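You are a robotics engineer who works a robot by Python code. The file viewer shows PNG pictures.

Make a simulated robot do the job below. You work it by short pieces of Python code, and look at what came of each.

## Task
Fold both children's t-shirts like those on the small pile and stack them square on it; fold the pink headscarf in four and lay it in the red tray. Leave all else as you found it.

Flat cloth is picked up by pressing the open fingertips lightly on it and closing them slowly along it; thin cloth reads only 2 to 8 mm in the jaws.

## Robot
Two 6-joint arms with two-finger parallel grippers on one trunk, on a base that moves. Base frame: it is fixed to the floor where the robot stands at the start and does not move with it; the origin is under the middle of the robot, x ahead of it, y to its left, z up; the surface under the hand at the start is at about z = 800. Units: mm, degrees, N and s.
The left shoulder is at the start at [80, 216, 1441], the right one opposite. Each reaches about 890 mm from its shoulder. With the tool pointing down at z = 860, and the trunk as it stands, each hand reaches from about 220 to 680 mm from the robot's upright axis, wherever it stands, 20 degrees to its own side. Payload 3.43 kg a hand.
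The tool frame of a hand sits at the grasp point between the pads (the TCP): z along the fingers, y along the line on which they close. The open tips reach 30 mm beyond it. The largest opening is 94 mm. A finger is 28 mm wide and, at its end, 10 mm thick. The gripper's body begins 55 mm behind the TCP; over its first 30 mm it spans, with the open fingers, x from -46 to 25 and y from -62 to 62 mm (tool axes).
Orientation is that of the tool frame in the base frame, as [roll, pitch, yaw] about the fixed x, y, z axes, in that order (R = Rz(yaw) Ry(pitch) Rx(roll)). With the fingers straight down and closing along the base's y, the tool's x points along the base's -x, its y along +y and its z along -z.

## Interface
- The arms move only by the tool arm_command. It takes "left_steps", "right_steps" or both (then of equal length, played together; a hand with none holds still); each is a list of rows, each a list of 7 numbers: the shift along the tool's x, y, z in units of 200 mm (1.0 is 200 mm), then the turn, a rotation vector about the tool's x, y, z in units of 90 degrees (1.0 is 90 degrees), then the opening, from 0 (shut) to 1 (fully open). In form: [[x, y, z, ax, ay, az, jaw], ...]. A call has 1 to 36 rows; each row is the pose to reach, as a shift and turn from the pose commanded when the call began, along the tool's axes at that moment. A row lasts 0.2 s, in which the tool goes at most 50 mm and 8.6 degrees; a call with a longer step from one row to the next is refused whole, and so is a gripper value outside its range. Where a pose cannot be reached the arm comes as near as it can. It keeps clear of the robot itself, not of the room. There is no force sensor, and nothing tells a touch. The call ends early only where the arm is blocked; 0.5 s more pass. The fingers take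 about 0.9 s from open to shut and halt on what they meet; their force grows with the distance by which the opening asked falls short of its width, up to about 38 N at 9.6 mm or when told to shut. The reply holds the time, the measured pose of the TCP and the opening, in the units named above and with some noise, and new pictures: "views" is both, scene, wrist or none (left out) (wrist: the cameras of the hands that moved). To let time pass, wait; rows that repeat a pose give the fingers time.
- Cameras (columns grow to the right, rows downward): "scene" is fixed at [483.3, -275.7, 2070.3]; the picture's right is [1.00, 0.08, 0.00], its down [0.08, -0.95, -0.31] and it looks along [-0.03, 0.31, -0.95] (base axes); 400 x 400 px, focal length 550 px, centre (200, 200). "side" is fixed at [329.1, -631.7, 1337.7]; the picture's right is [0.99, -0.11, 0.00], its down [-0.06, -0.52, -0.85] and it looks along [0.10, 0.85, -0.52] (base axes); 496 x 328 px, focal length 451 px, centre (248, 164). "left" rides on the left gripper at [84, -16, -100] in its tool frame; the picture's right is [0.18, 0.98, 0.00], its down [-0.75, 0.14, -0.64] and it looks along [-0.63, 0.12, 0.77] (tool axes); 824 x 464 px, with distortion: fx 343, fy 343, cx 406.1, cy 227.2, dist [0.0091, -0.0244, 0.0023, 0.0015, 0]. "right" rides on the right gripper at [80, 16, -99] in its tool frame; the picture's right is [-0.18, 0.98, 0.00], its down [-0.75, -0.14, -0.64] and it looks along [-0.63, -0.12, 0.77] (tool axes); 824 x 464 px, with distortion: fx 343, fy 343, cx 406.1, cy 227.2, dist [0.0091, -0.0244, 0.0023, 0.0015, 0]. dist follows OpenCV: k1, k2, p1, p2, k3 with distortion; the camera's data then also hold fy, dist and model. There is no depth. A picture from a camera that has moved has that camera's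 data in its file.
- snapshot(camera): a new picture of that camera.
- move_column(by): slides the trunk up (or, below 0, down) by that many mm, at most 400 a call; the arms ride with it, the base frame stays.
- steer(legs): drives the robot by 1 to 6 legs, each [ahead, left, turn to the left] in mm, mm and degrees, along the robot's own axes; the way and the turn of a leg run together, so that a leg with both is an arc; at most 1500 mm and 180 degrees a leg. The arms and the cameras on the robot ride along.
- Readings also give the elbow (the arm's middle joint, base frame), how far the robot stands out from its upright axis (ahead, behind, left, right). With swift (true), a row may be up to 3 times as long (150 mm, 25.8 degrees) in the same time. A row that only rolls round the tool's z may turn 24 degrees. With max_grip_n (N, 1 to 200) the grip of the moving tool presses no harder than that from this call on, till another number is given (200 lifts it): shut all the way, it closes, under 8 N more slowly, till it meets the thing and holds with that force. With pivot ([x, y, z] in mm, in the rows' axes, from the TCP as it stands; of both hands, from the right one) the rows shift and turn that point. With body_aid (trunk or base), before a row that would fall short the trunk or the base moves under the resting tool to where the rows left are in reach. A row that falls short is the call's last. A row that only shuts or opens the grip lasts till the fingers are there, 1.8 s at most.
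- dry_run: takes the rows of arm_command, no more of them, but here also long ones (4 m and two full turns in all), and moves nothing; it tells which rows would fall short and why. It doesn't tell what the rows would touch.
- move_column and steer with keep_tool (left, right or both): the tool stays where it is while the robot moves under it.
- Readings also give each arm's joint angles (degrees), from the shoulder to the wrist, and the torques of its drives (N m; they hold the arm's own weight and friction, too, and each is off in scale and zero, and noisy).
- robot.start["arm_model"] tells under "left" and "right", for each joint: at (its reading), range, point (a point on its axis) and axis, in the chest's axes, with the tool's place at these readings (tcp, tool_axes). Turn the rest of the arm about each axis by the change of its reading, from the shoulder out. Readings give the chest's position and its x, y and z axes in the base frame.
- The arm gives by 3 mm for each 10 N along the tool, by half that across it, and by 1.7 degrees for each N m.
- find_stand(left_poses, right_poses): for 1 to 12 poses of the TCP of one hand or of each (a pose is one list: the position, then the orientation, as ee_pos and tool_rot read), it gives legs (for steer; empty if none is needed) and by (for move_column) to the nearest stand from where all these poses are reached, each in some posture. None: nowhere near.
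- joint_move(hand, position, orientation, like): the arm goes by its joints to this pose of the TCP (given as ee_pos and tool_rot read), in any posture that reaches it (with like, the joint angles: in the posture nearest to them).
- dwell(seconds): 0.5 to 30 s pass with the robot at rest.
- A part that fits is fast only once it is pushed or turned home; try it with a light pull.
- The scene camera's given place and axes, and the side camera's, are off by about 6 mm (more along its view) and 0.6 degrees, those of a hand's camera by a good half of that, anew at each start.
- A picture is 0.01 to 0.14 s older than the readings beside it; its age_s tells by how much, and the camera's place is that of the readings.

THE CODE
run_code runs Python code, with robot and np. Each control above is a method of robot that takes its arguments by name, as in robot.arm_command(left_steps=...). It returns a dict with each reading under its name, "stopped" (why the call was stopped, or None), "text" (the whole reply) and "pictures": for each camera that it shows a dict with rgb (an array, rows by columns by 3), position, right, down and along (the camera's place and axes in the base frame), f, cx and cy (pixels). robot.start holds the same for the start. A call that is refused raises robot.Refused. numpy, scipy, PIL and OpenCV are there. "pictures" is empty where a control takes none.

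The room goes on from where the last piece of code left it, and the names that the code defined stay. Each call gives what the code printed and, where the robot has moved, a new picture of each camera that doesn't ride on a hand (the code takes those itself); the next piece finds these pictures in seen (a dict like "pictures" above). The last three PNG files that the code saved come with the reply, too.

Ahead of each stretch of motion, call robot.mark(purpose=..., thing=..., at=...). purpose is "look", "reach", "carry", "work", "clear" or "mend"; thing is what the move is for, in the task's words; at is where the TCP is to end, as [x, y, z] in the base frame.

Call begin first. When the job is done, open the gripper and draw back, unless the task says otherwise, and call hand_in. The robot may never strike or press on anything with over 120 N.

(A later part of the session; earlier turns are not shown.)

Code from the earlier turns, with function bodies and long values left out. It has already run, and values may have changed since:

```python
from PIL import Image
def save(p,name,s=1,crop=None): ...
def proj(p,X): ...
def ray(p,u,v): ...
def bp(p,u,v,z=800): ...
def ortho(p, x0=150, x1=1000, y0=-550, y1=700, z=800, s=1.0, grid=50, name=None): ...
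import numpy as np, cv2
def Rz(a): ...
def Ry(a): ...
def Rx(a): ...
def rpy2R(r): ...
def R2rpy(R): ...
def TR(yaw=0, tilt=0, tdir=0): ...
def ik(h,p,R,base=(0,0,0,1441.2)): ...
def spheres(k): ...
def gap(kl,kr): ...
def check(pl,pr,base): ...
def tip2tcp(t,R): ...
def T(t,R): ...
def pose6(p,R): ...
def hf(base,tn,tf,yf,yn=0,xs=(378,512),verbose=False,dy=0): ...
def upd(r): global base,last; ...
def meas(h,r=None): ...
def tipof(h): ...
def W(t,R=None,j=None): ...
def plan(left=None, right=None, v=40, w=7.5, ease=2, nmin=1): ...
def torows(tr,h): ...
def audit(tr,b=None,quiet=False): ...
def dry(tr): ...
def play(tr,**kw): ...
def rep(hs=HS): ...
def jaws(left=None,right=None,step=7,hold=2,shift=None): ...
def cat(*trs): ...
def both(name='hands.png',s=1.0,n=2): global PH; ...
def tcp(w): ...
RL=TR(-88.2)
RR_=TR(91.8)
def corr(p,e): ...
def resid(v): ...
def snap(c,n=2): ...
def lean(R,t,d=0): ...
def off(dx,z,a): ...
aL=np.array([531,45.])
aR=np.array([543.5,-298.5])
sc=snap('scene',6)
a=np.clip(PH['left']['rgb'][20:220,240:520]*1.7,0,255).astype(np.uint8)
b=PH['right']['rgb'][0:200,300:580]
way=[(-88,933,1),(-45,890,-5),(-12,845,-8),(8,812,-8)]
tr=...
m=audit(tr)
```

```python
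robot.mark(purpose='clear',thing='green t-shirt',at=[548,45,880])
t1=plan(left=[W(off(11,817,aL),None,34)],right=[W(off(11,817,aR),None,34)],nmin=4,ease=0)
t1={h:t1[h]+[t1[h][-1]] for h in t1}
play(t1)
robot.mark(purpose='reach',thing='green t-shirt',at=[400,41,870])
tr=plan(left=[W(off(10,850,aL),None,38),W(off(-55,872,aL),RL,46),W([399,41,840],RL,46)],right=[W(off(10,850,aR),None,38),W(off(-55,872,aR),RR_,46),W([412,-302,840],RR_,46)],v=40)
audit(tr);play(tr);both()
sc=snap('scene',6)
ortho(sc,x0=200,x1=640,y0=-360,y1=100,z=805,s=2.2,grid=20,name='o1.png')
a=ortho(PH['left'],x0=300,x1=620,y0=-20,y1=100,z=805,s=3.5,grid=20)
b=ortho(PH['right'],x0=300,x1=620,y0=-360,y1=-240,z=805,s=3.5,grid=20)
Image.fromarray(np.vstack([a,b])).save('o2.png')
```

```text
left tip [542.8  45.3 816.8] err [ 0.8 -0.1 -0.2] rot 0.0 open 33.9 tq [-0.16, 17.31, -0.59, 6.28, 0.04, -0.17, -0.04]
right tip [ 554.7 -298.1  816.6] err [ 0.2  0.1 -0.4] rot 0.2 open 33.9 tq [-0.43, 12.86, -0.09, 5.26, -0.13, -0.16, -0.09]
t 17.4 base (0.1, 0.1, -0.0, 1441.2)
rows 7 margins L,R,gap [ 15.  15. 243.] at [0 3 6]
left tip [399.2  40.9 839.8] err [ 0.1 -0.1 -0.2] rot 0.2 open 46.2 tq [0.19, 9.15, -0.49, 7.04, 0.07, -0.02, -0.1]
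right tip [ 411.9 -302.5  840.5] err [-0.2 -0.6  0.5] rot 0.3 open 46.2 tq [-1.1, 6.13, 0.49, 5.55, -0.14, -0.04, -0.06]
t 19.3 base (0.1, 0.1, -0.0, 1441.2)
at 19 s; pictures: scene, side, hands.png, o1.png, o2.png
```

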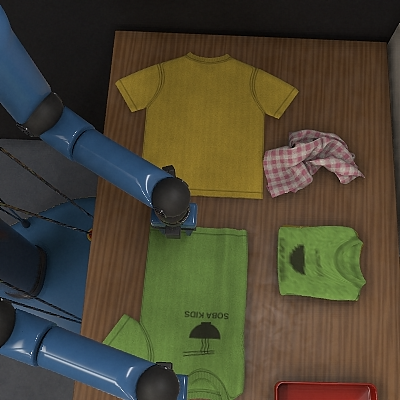

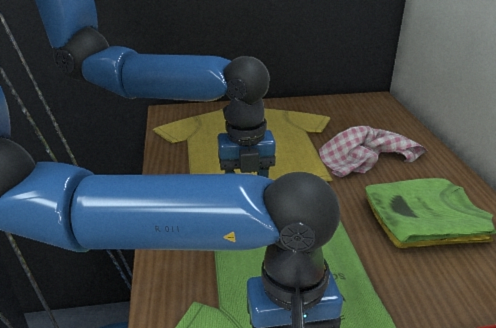

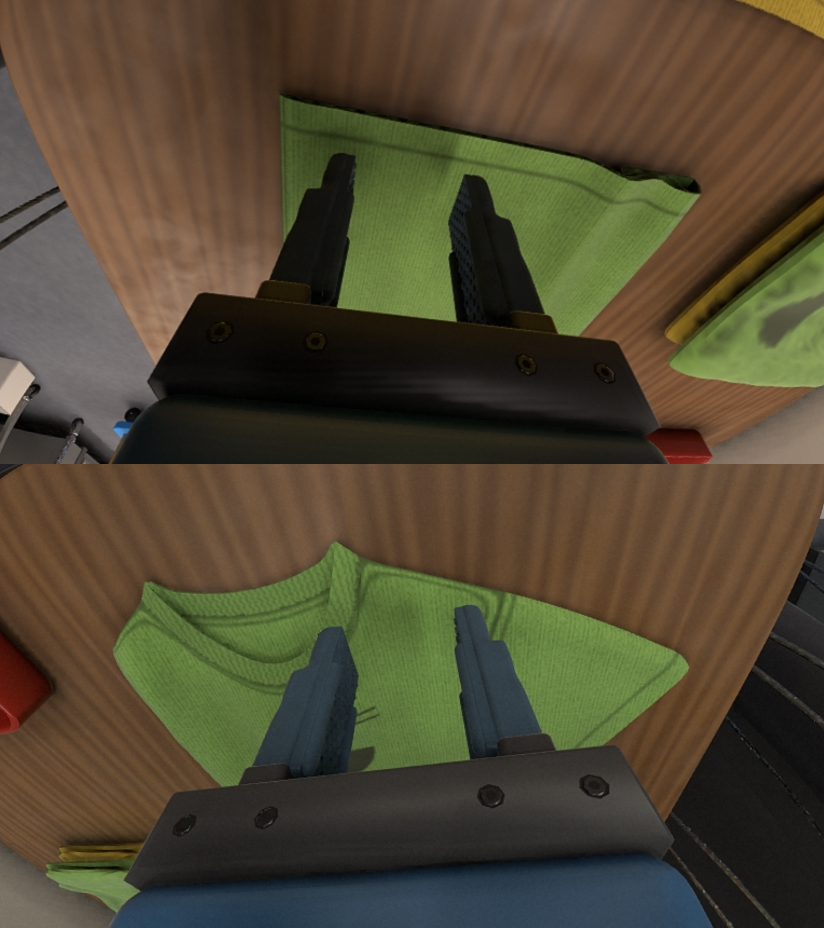

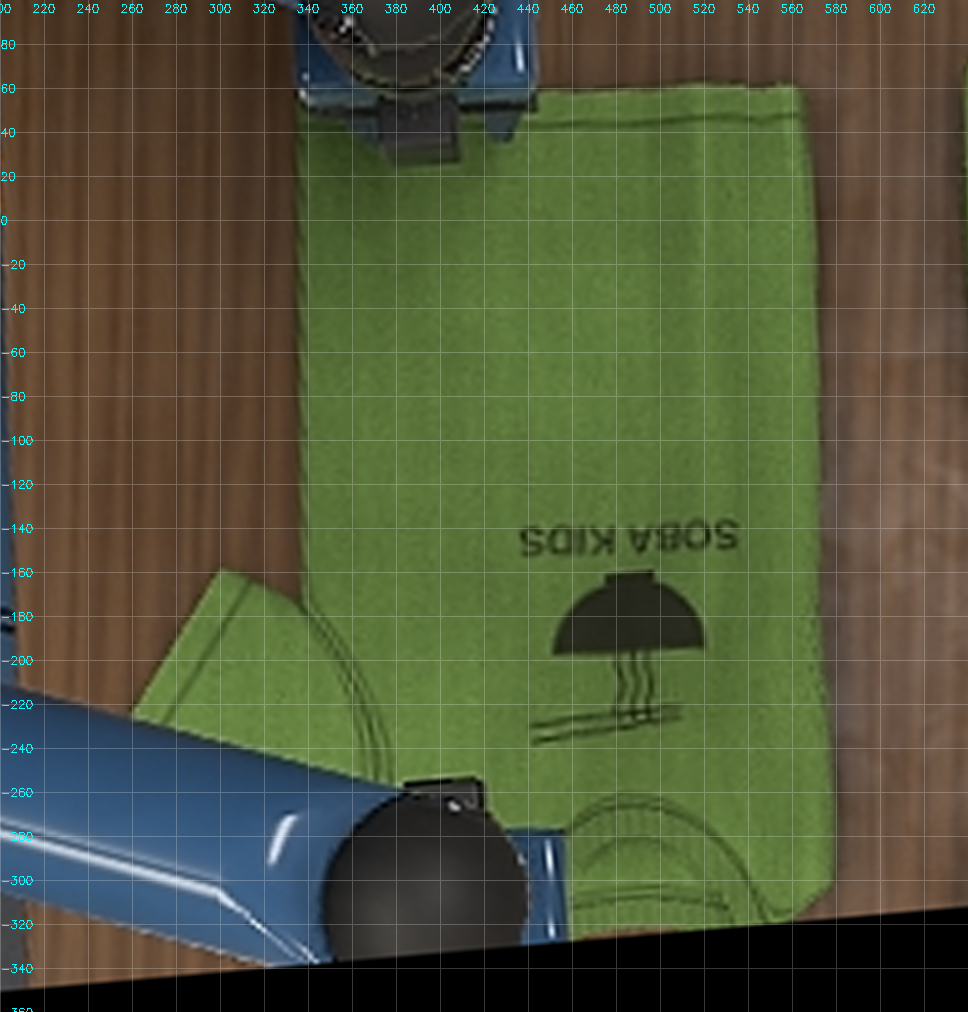

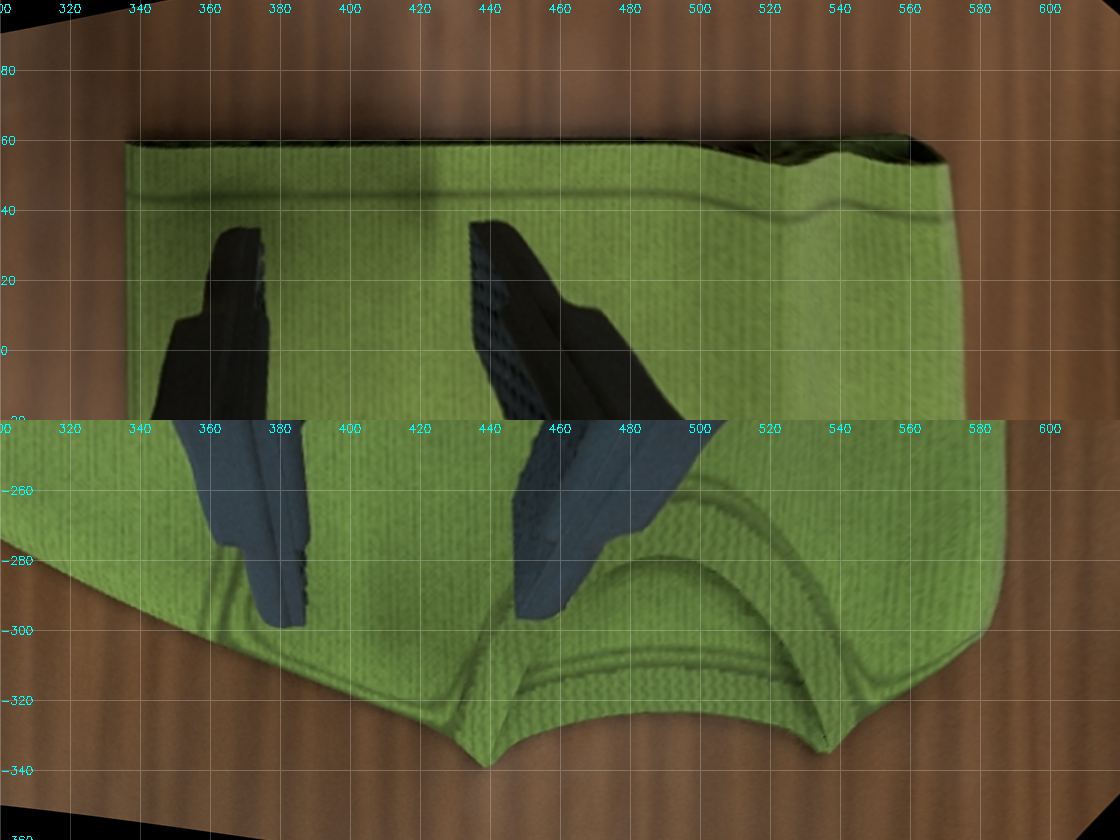

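```python
robot.mark(purpose='reach',thing='green t-shirt',at=[407,42,830])
tr=plan(left=[W([407,42,815]),W([407,42,800.3])],right=[W([412.5,-303,815]),W([412.5,-303,800.3])],v=14)
play(tr)
play(jaws(0,0,step=8,hold=2,shift={'left':[21,0.6,0],'right':[21,0.6,0]})); both(s=1.5)
```

```text
left tip [407.2  42.  802.8] err [0.  0.1 2.5] rot 0.4 open 46.2 tq [-0.64, 8.03, -0.53, 4.65, -0.01, 0.07, -0.03]
right tip [ 412.8 -303.1  802.7] err [ 0.1 -0.1  2.4] rot 0.4 open 46.2 tq [0.27, 4.55, 0.07, 4.33, -0.12, -0.14, -0.12]
t 20.6 base (0.1, 0.1, -0.0, 1441.5)
left tip [428.1  42.3 802.8] err [ 0.1 -0.2  2.5] rot 0.1 open 7.5 tq [0.36, 9.52, -0.66, 5.21, -0.23, 0.34, -0.08]
right tip [ 433.5 -302.2  802.7] err [-0.1  0.2  2.4] rot 0.2 open 4.2 tq [-0.82, 5.22, 0.23, 4.96, -0.13, 0.3, 0.0]
t 22.5 base (0.1, 0.1, -0.0, 1441.2)
at 23 s; pictures: scene, side, hands.png
```

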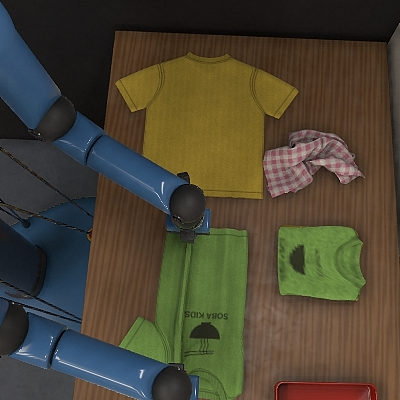

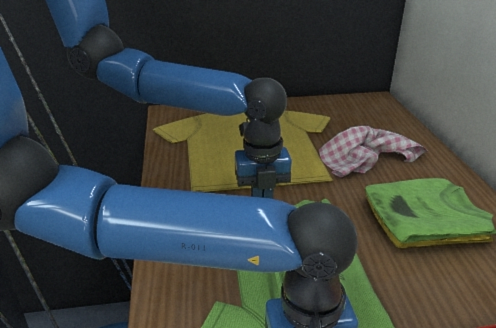

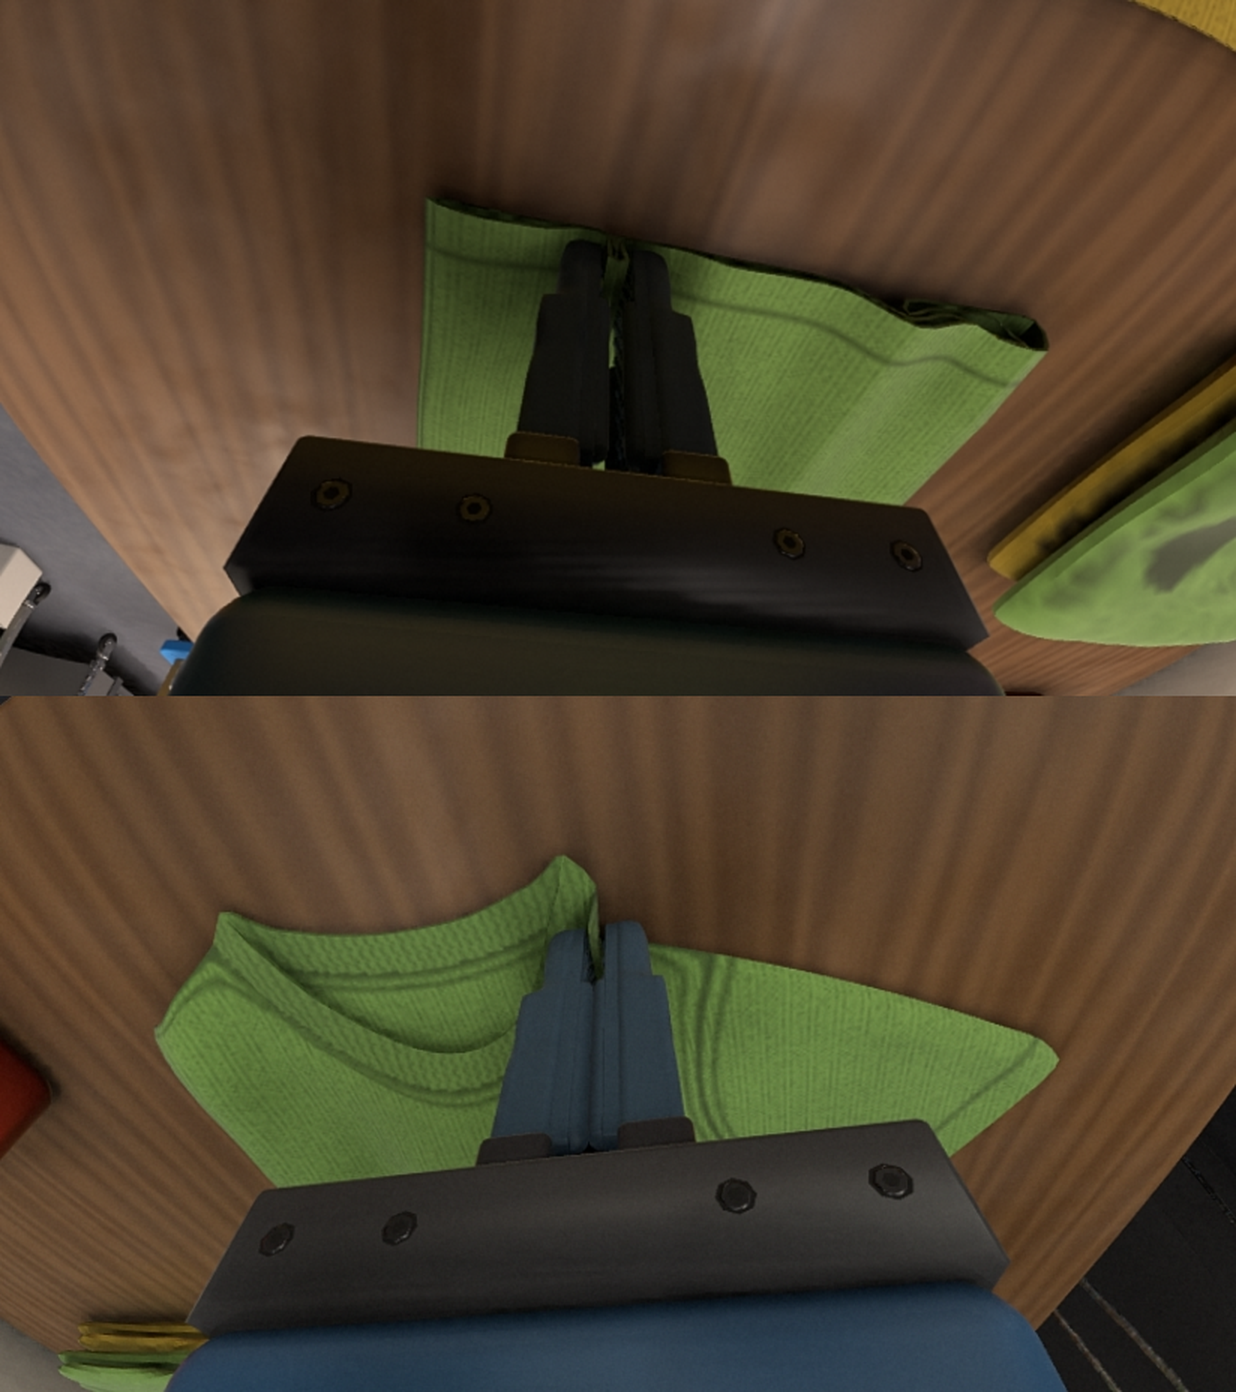

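```python
aL=np.array([428,42.6]);aR=np.array([433.5,-302.4])
wl=[(8,848,0),(60,916,0),(135,950,0)];wr=[(8,849,0),(63,919,0),(145,951,0)]
tr=plan(left=[W(off(dx,z,aL),lean(RL,t,1.8)) for dx,z,t in wl],right=[W(off(dx,z,aR),lean(RR_,t,1.8)) for dx,z,t in wr],v=26)
m=audit(tr)
robot.mark(purpose='work',thing='green t-shirt',at=[563,47,980])
play(tr); both(s=1.5); sc=snap('scene',6); save(sc,'o1.png',5,(140,170,320,400))
```

```text
rows 11 margins L,R,gap [  8.   7. 245.] at [7 7 7]
left tip [563.7  46.6 949.8] err [ 0.8 -0.2 -0.2] rot 0.0 open 3.3 tq [-0.21, 16.88, -0.55, 6.46, -0.08, 0.1, -0.06]
right tip [ 578.3 -298.1  951.2] err [-0.1 -0.1  0.2] rot 0.1 open 4.2 tq [0.43, 12.08, 0.03, 6.23, -0.09, 0.15, -0.07]
t 25.2 base (0.1, 0.1, -0.0, 1441.2)
at 26 s; pictures: scene, side, hands.png, o1.png
```

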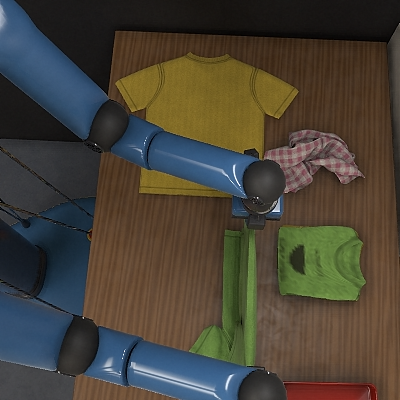

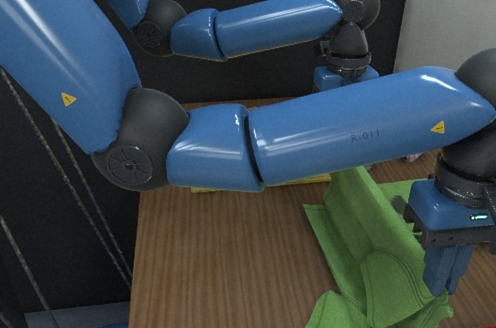

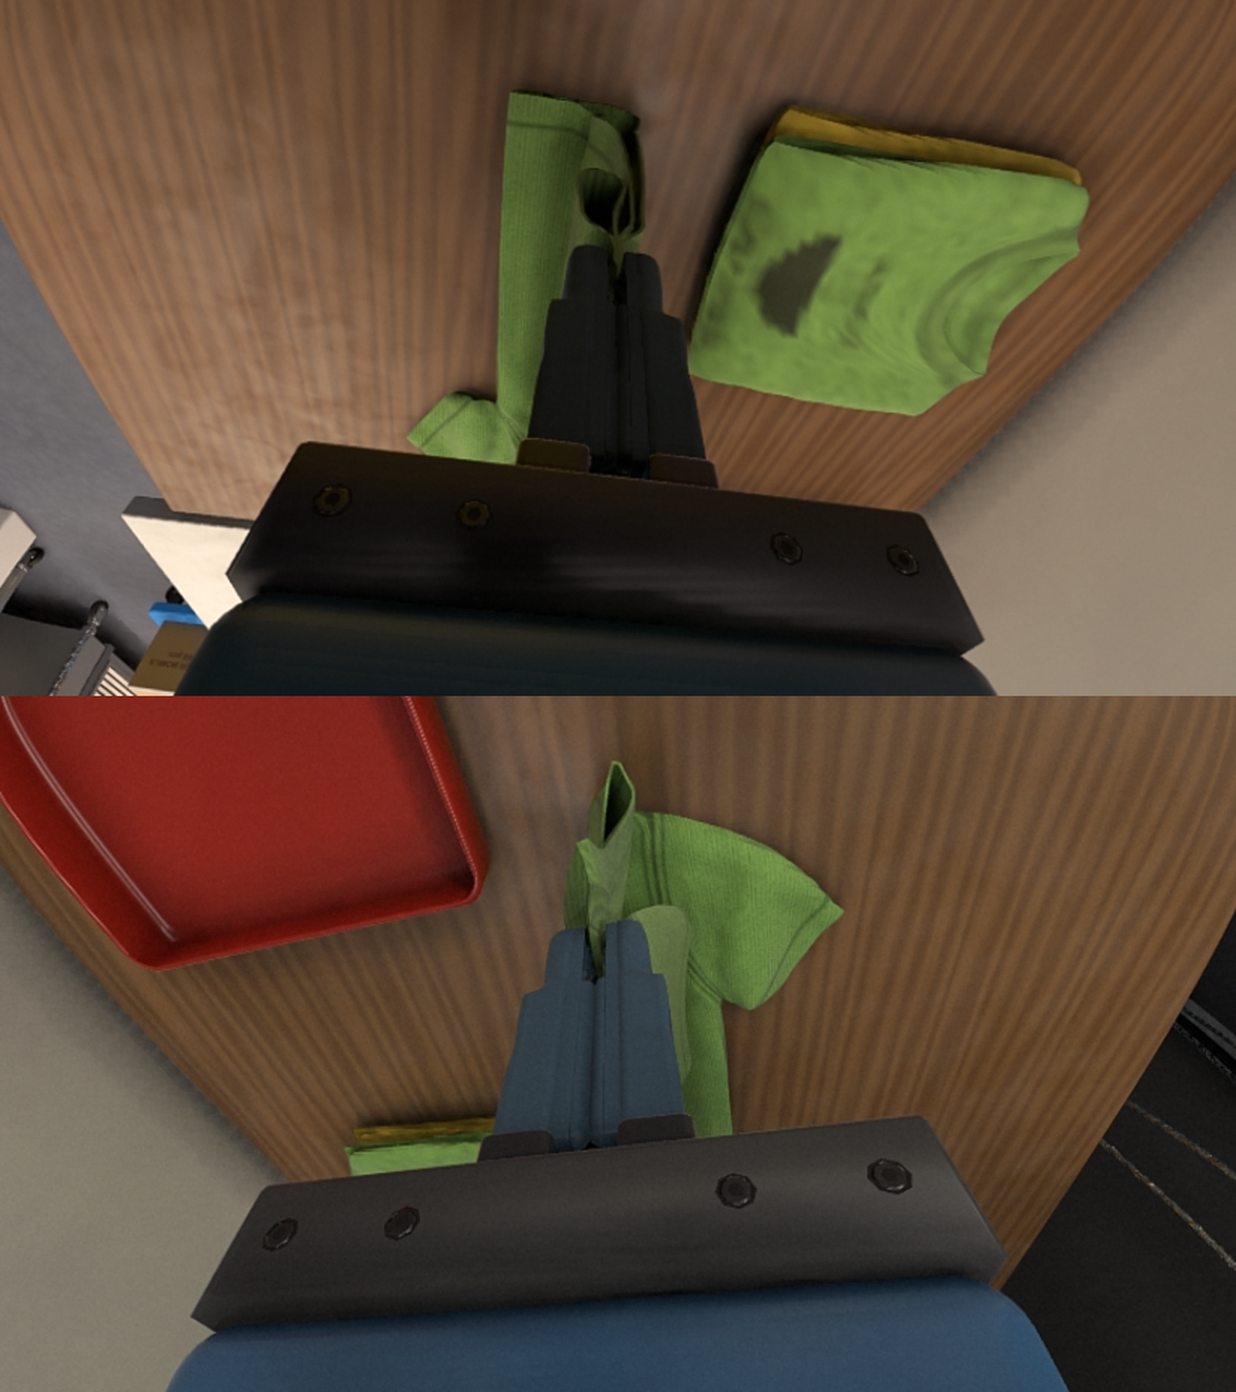

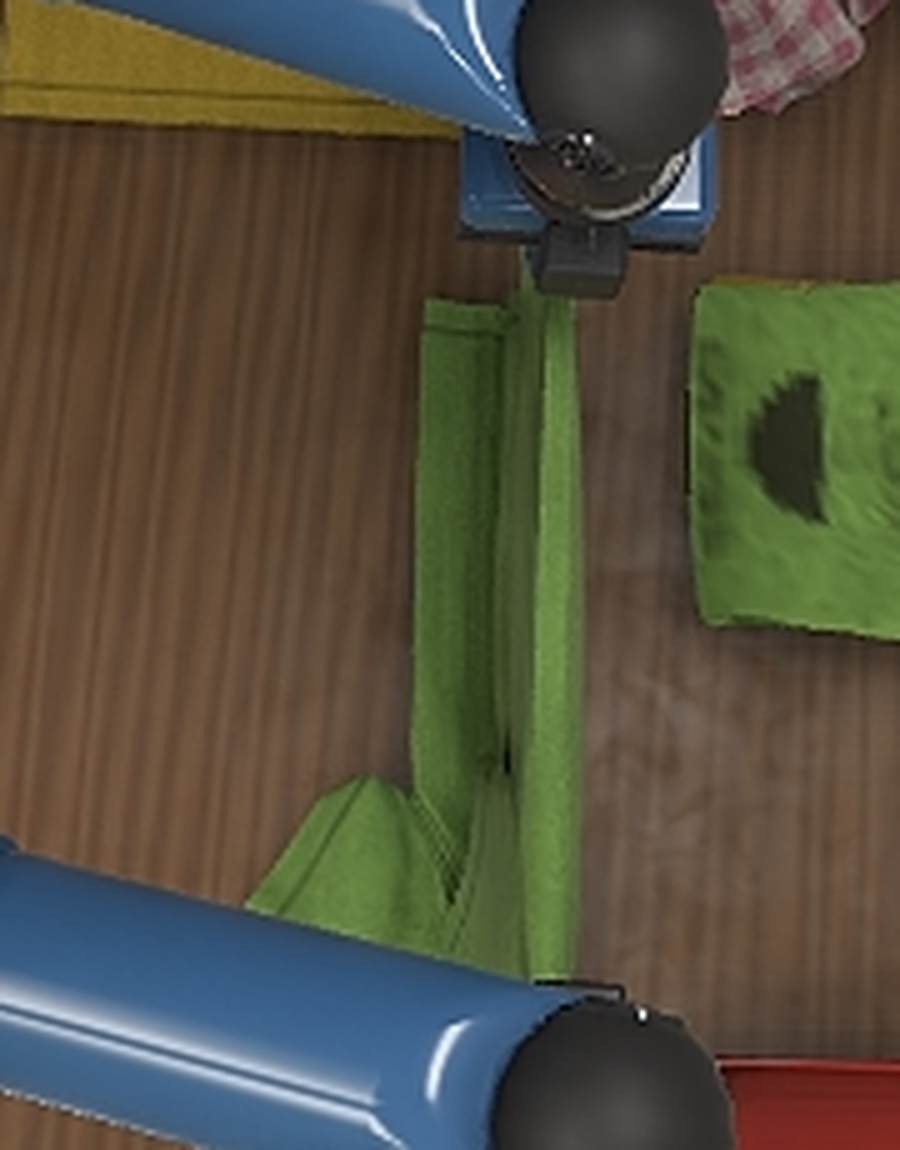

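```python
sd=snap('side',4); save(sd,'o1.png',5,(280,150,496,328))
a=ortho(PH['left'],x0=420,x1=640,y0=-200,y1=100,z=805,s=3,grid=20)
b=ortho(PH['right'],x0=420,x1=640,y0=-380,y1=-80,z=805,s=3,grid=20)
Image.fromarray(np.hstack([a,b])).save('o2.png')
```

```text
at 26 s; pictures: o1.png, o2.png
```

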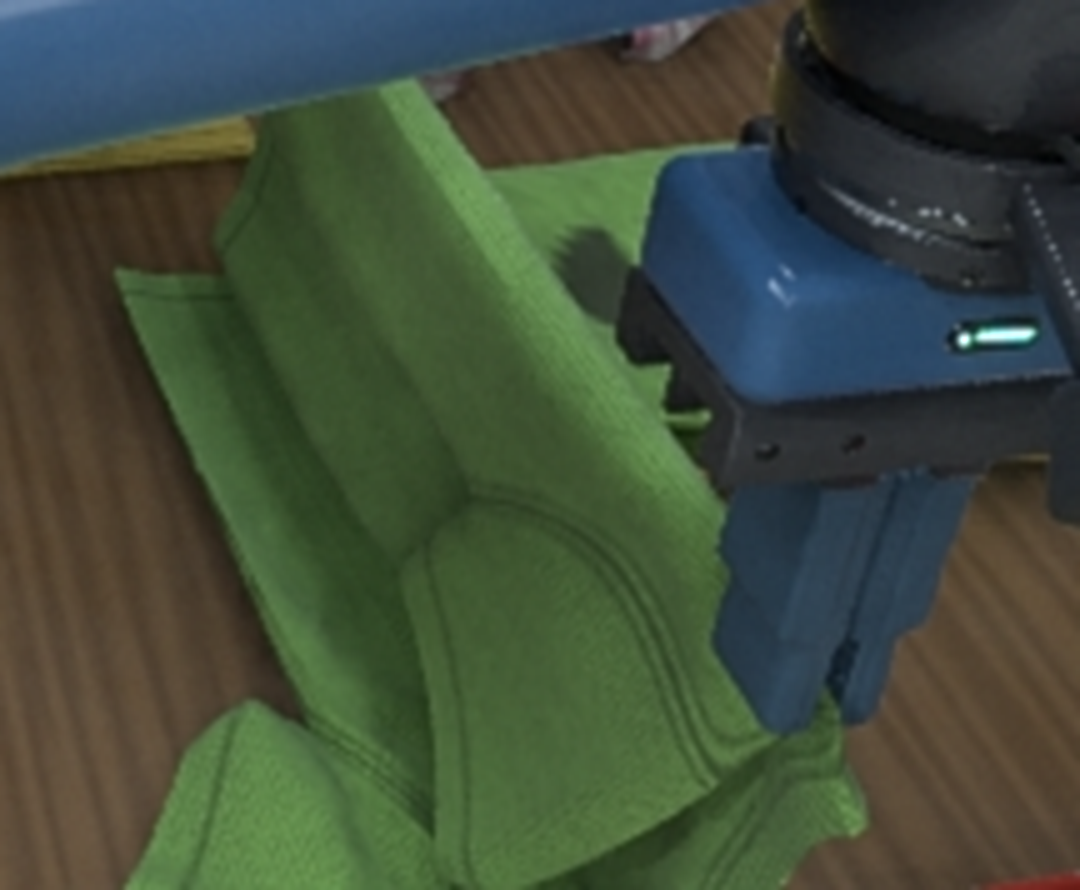

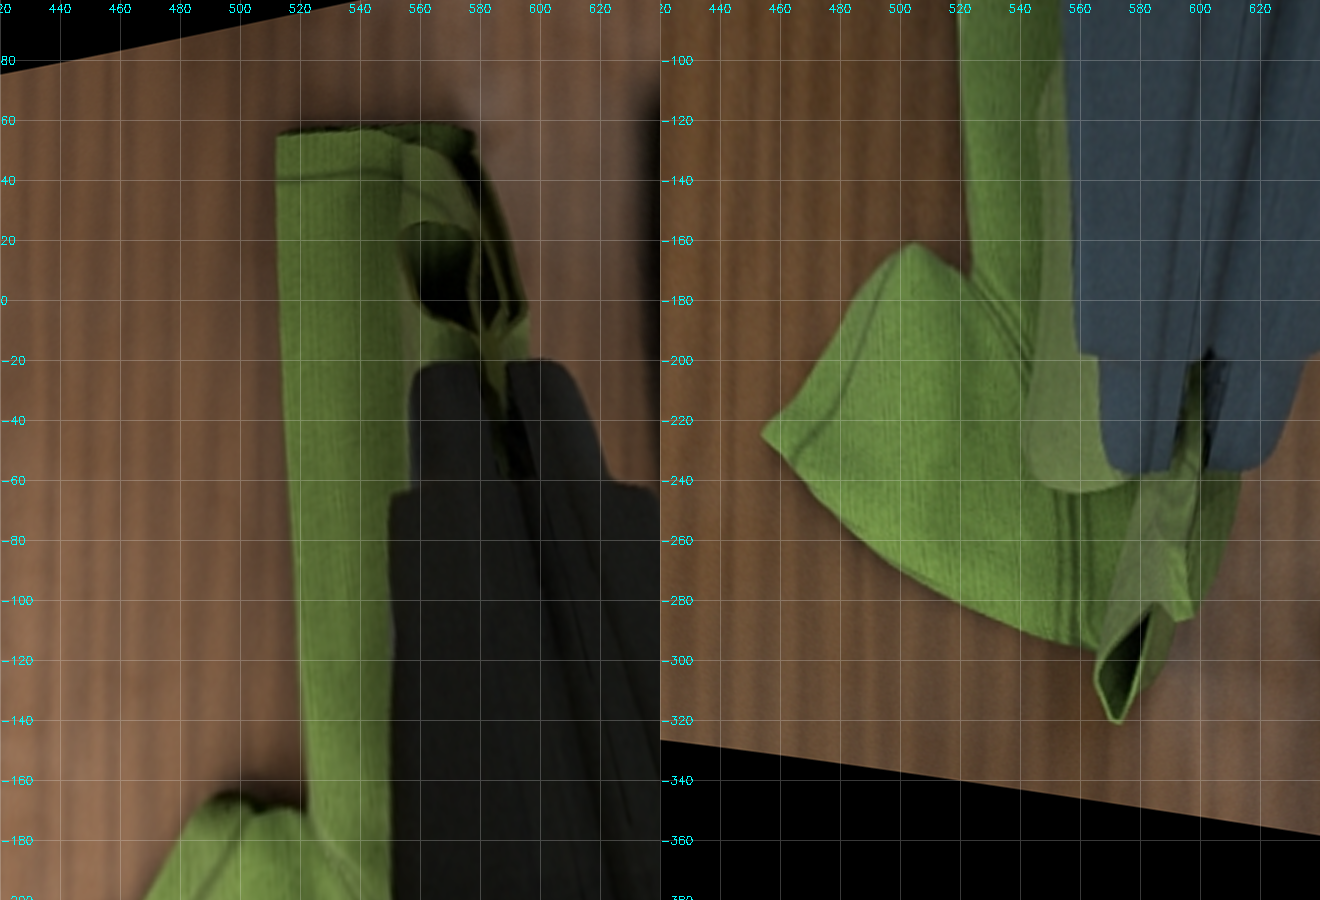

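```python
tr=plan(left=[W([566,46.8,960],lean(RL,14,1.8))],right=[W([582,-298,969],lean(RR_,18,1.8))],v=12,w=6,ease=1)
m=audit(tr)
robot.mark(purpose='work',thing='green t-shirt',at=[559,47,989])
play(tr); both(s=1.0)
sd=snap('side',4); save(sd,'o1.png',4,(280,150,496,328))
a=ortho(PH['left'],x0=420,x1=640,y0=-200,y1=100,z=805,s=3,grid=20)
b=ortho(PH['right'],x0=420,x1=640,y0=-380,y1=-80,z=805,s=3,grid=20)
Image.fromarray(np.hstack([a,b])).save('o2.png')
```

```text
rows 5 margins L,R,gap [ 10.   9. 245.] at [0 0 0]
left tip [565.7  46.6 959.9] err [-0.2 -0.3 -0.1] rot 0.2 open 3.3 tq [0.11, 15.4, -0.6, 6.65, -0.15, 0.31, -0.09]
right tip [ 581.6 -298.2  969.8] err [-0.3 -0.3  0.8] rot 0.2 open 4.2 tq [-0.91, 9.67, 0.06, 6.47, -0.11, 0.67, -0.03]
t 27.3 base (0.1, 0.1, -0.0, 1441.2)
at 28 s; pictures: scene, side, hands.png, o1.png, o2.png
```

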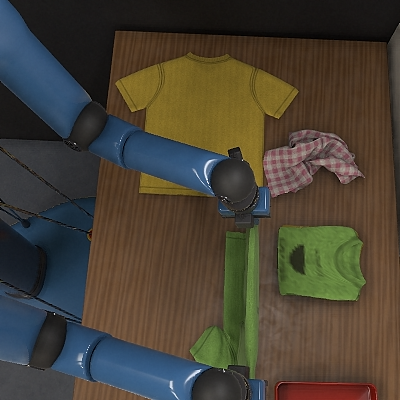

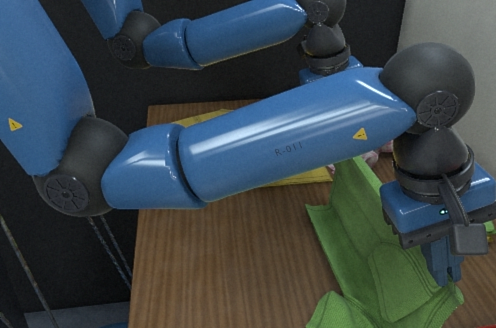

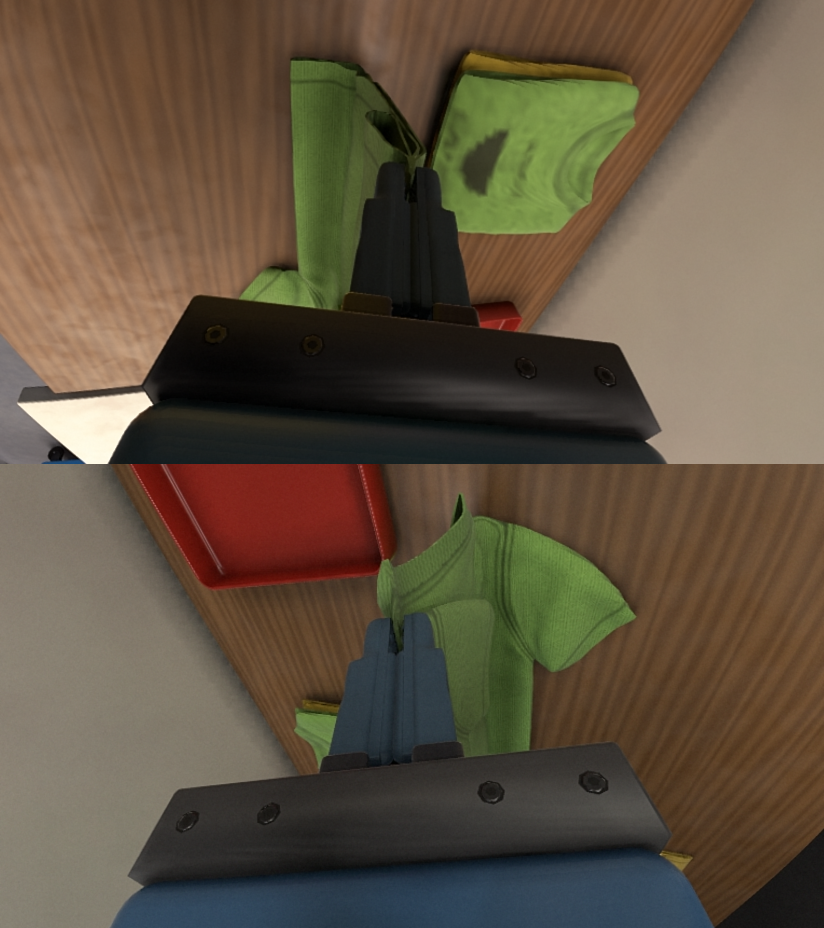

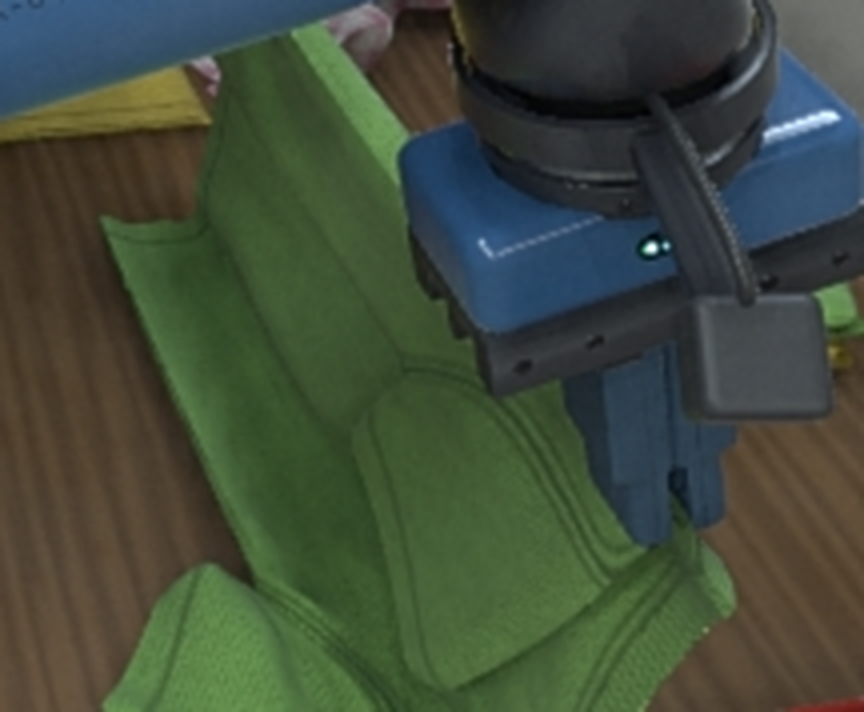

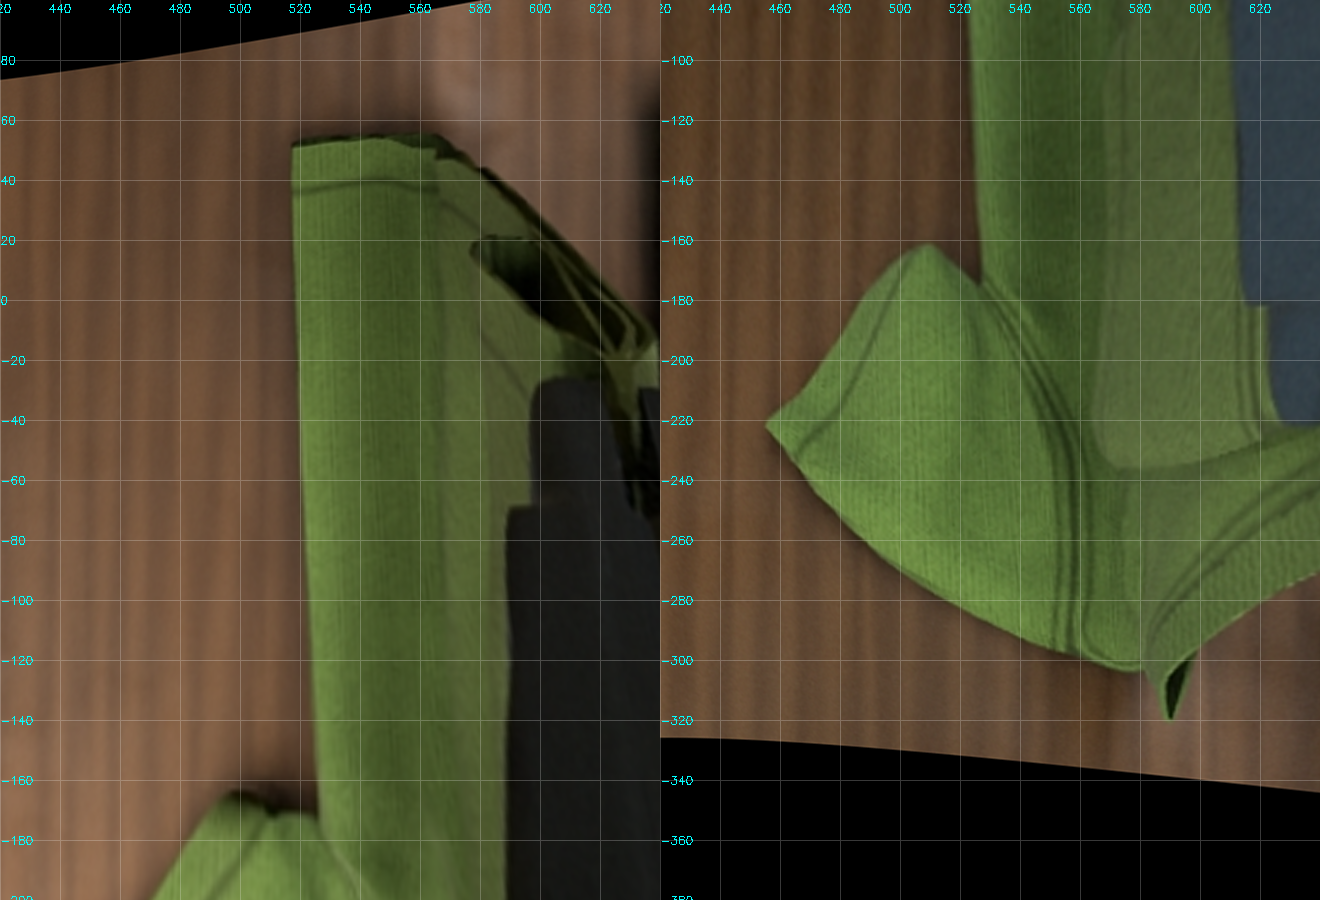

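```python
def pt(x,z,a): return off(x-a[0],z,a)
wl=[(563,942,14),(537,897,17),(503,850,21),(472,824,24),(445,815,25)]
wr=[(581,949,18),(554,902,20),(519,854,22),(488,826,24),(461,816,25)]
tr=plan(left=[W(pt(x,z,aL),lean(RL,t,1.8)) for x,z,t in wl],right=[W(pt(x,z,aR),lean(RR_,t,1.8)) for x,z,t in wr],v=20)
m=audit(tr)
robot.mark(purpose='work',thing='green t-shirt',at=[432,43,842])
play(tr); both(s=1.5)
sc=snap('scene',6)
ortho(sc,x0=300,x1=700,y0=-360,y1=100,z=810,s=2.2,grid=20,name='o1.png')
```

```text
rows 13 margins L,R,gap [ 18.  20. 242.] at [ 0  0 12]
left tip [445.4  43.  814.6] err [ 0.4 -0.1 -0.4] rot 0.2 open 3.3 tq [0.13, 8.14, -0.56, 6.72, -0.25, 0.43, -0.11]
right tip [ 461.3 -301.4  815.9] err [ 0.4  0.2 -0.1] rot 0.2 open 4.2 tq [-0.6, 4.57, 0.0, 5.96, -0.06, 0.59, -0.01]
t 30.9 base (0.1, 0.1, -0.0, 1441.2)
at 31 s; pictures: scene, side, hands.png, o1.png
```

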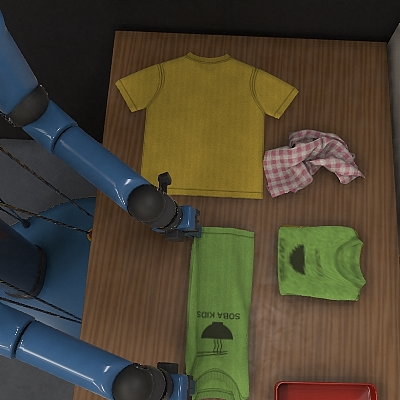

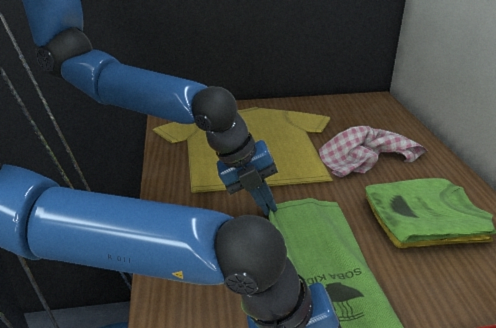

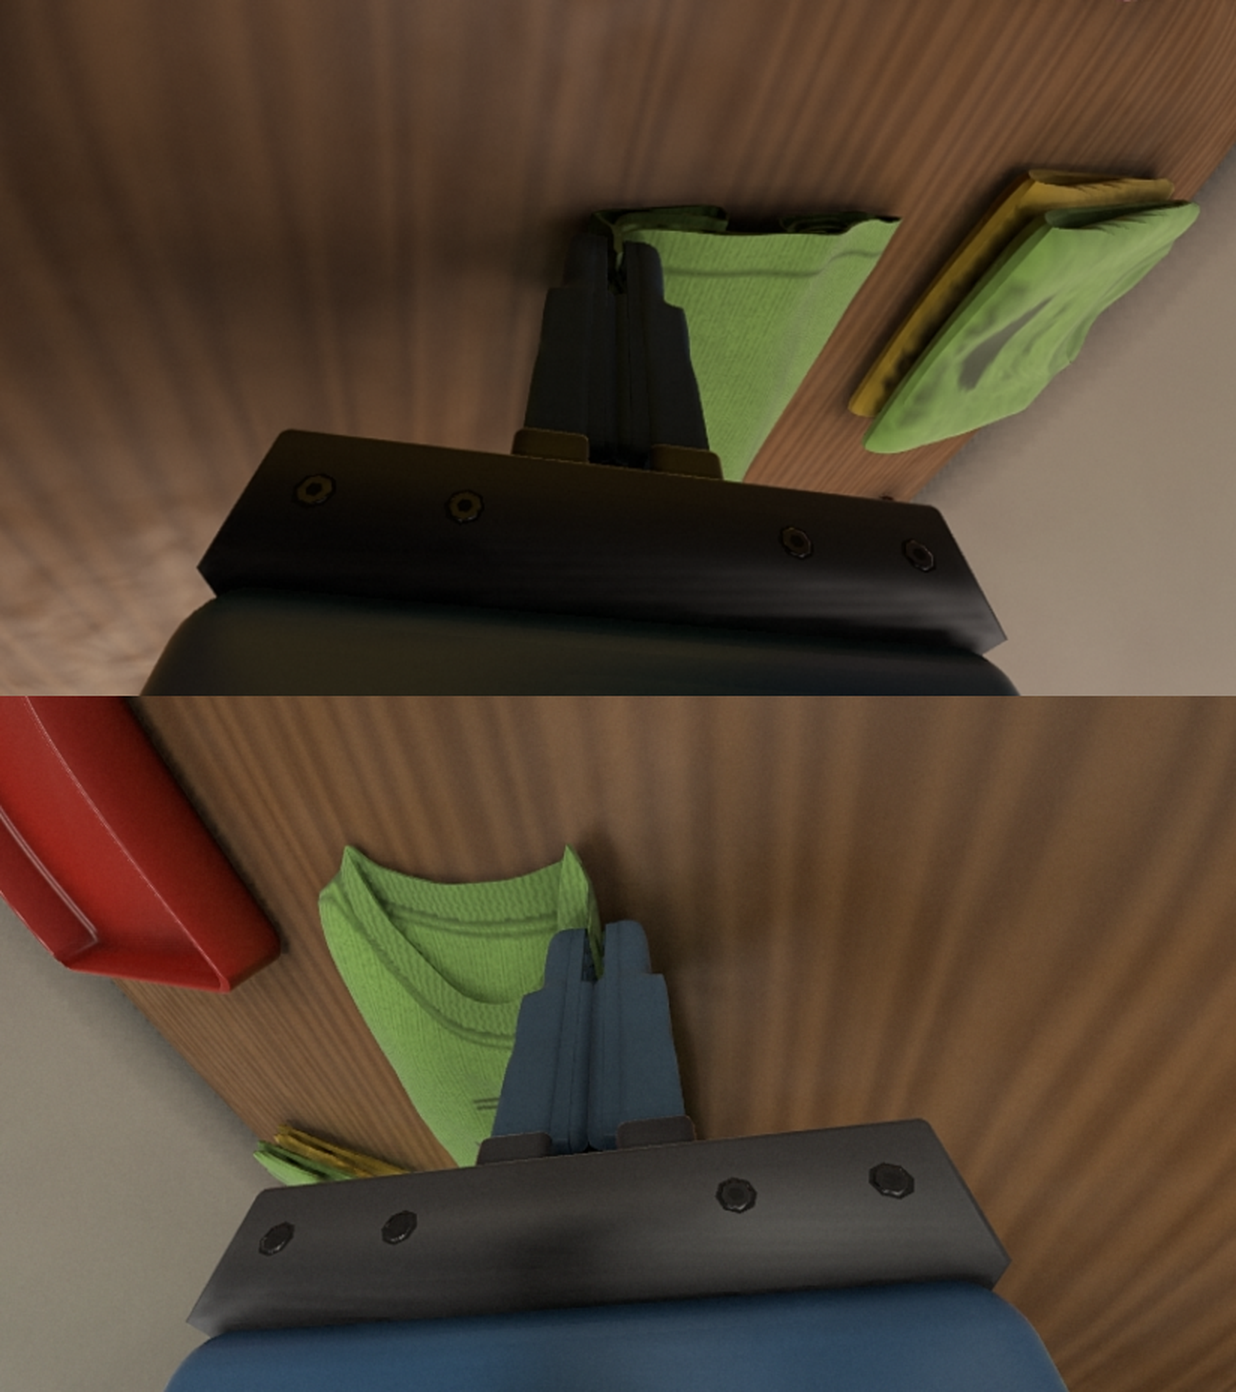

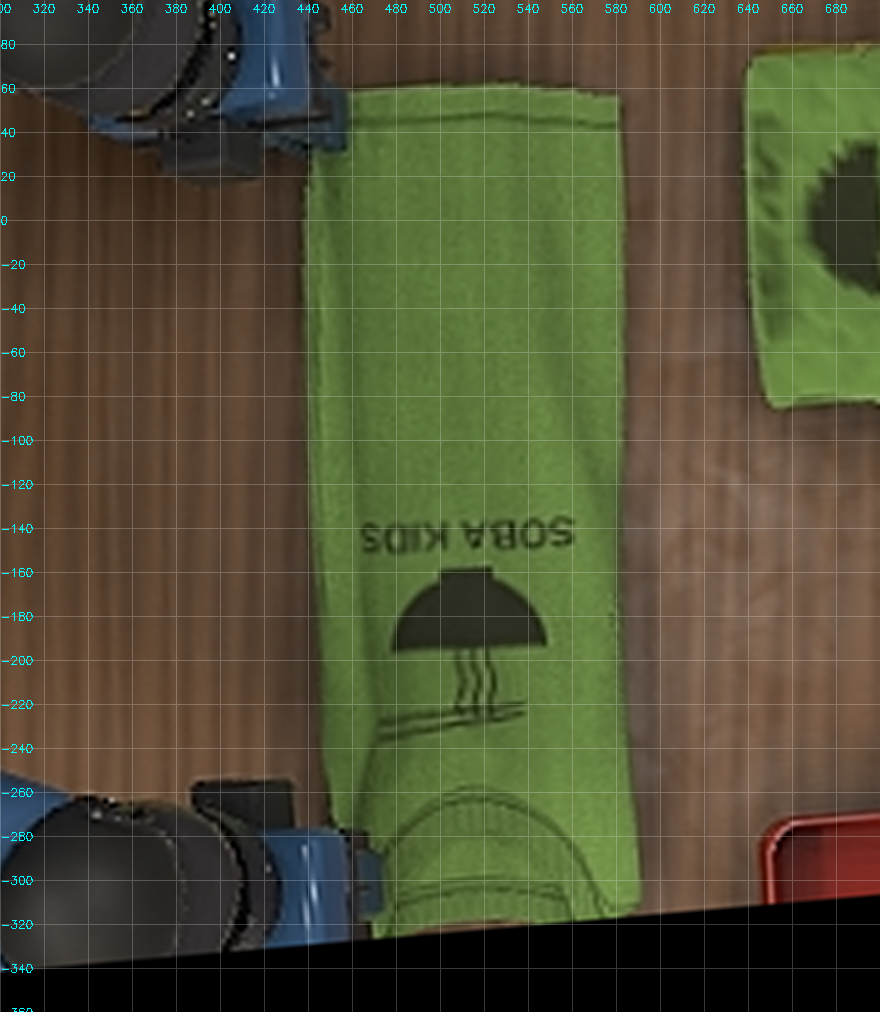

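```python
sd=snap('side',4); save(sd,'o1.png',6,(250,180,430,328))
save(np.clip(PH['left']['rgb'][110:240,370:630]*1.8,0,255),'o2.png',5)
```

```text
at 31 s; pictures: o1.png, o2.png
```

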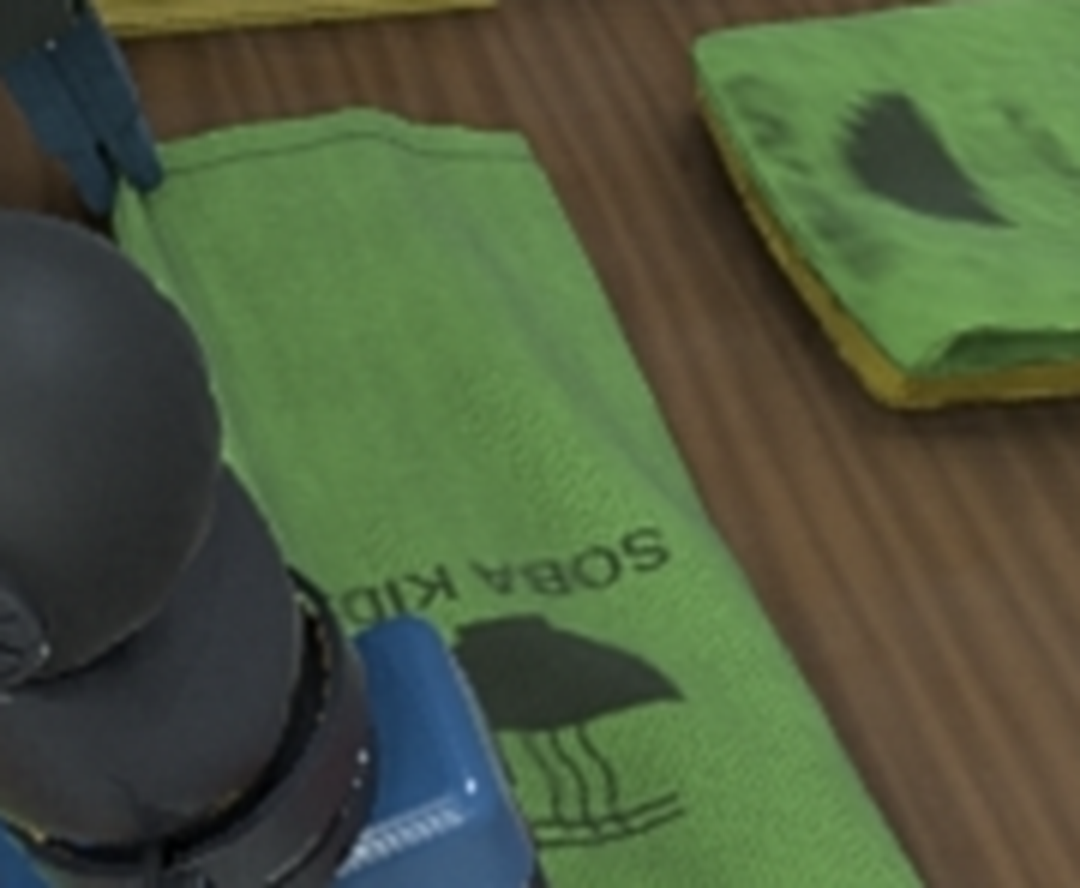

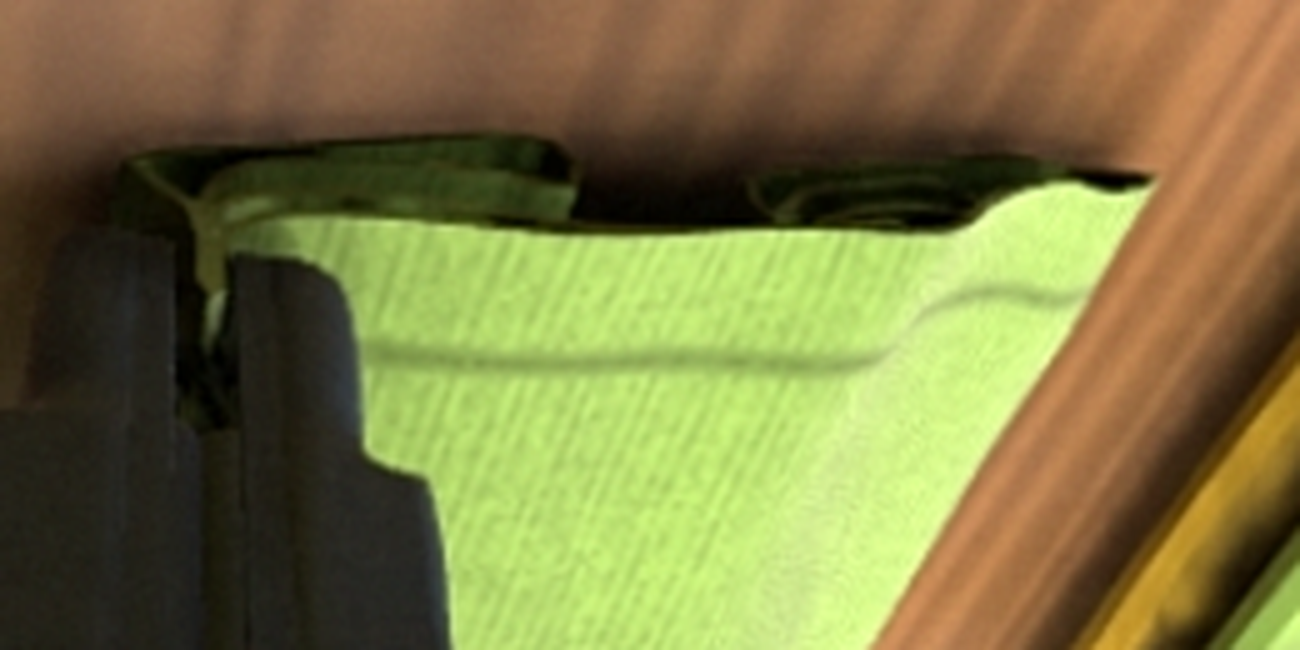

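```python
tr=plan(left=[W(pt(433,815,aL))],right=[W(pt(446,816,aR))],v=8,ease=1)
robot.mark(purpose='work',thing='green t-shirt',at=[420,43,842])
play(tr); both(s=1.0)
sc=snap('scene',6)
ortho(sc,x0=300,x1=700,y0=-360,y1=100,z=810,s=2.2,grid=20,name='o1.png')
```

```text
left tip [433.3  42.6 814.9] err [ 0.3 -0.2 -0.1] rot 0.1 open 3.3 tq [0.03, 7.05, -0.56, 6.81, -0.25, 0.4, -0.1]
right tip [ 445.8 -302.2  816. ] err [-0.1 -0.1  0. ] rot 0.2 open 4.2 tq [-0.77, 4.1, 0.14, 6.26, -0.03, 0.82, -0.06]
t 32.4 base (0.1, 0.1, -0.0, 1441.2)
at 32 s; pictures: scene, side, hands.png, o1.png
```

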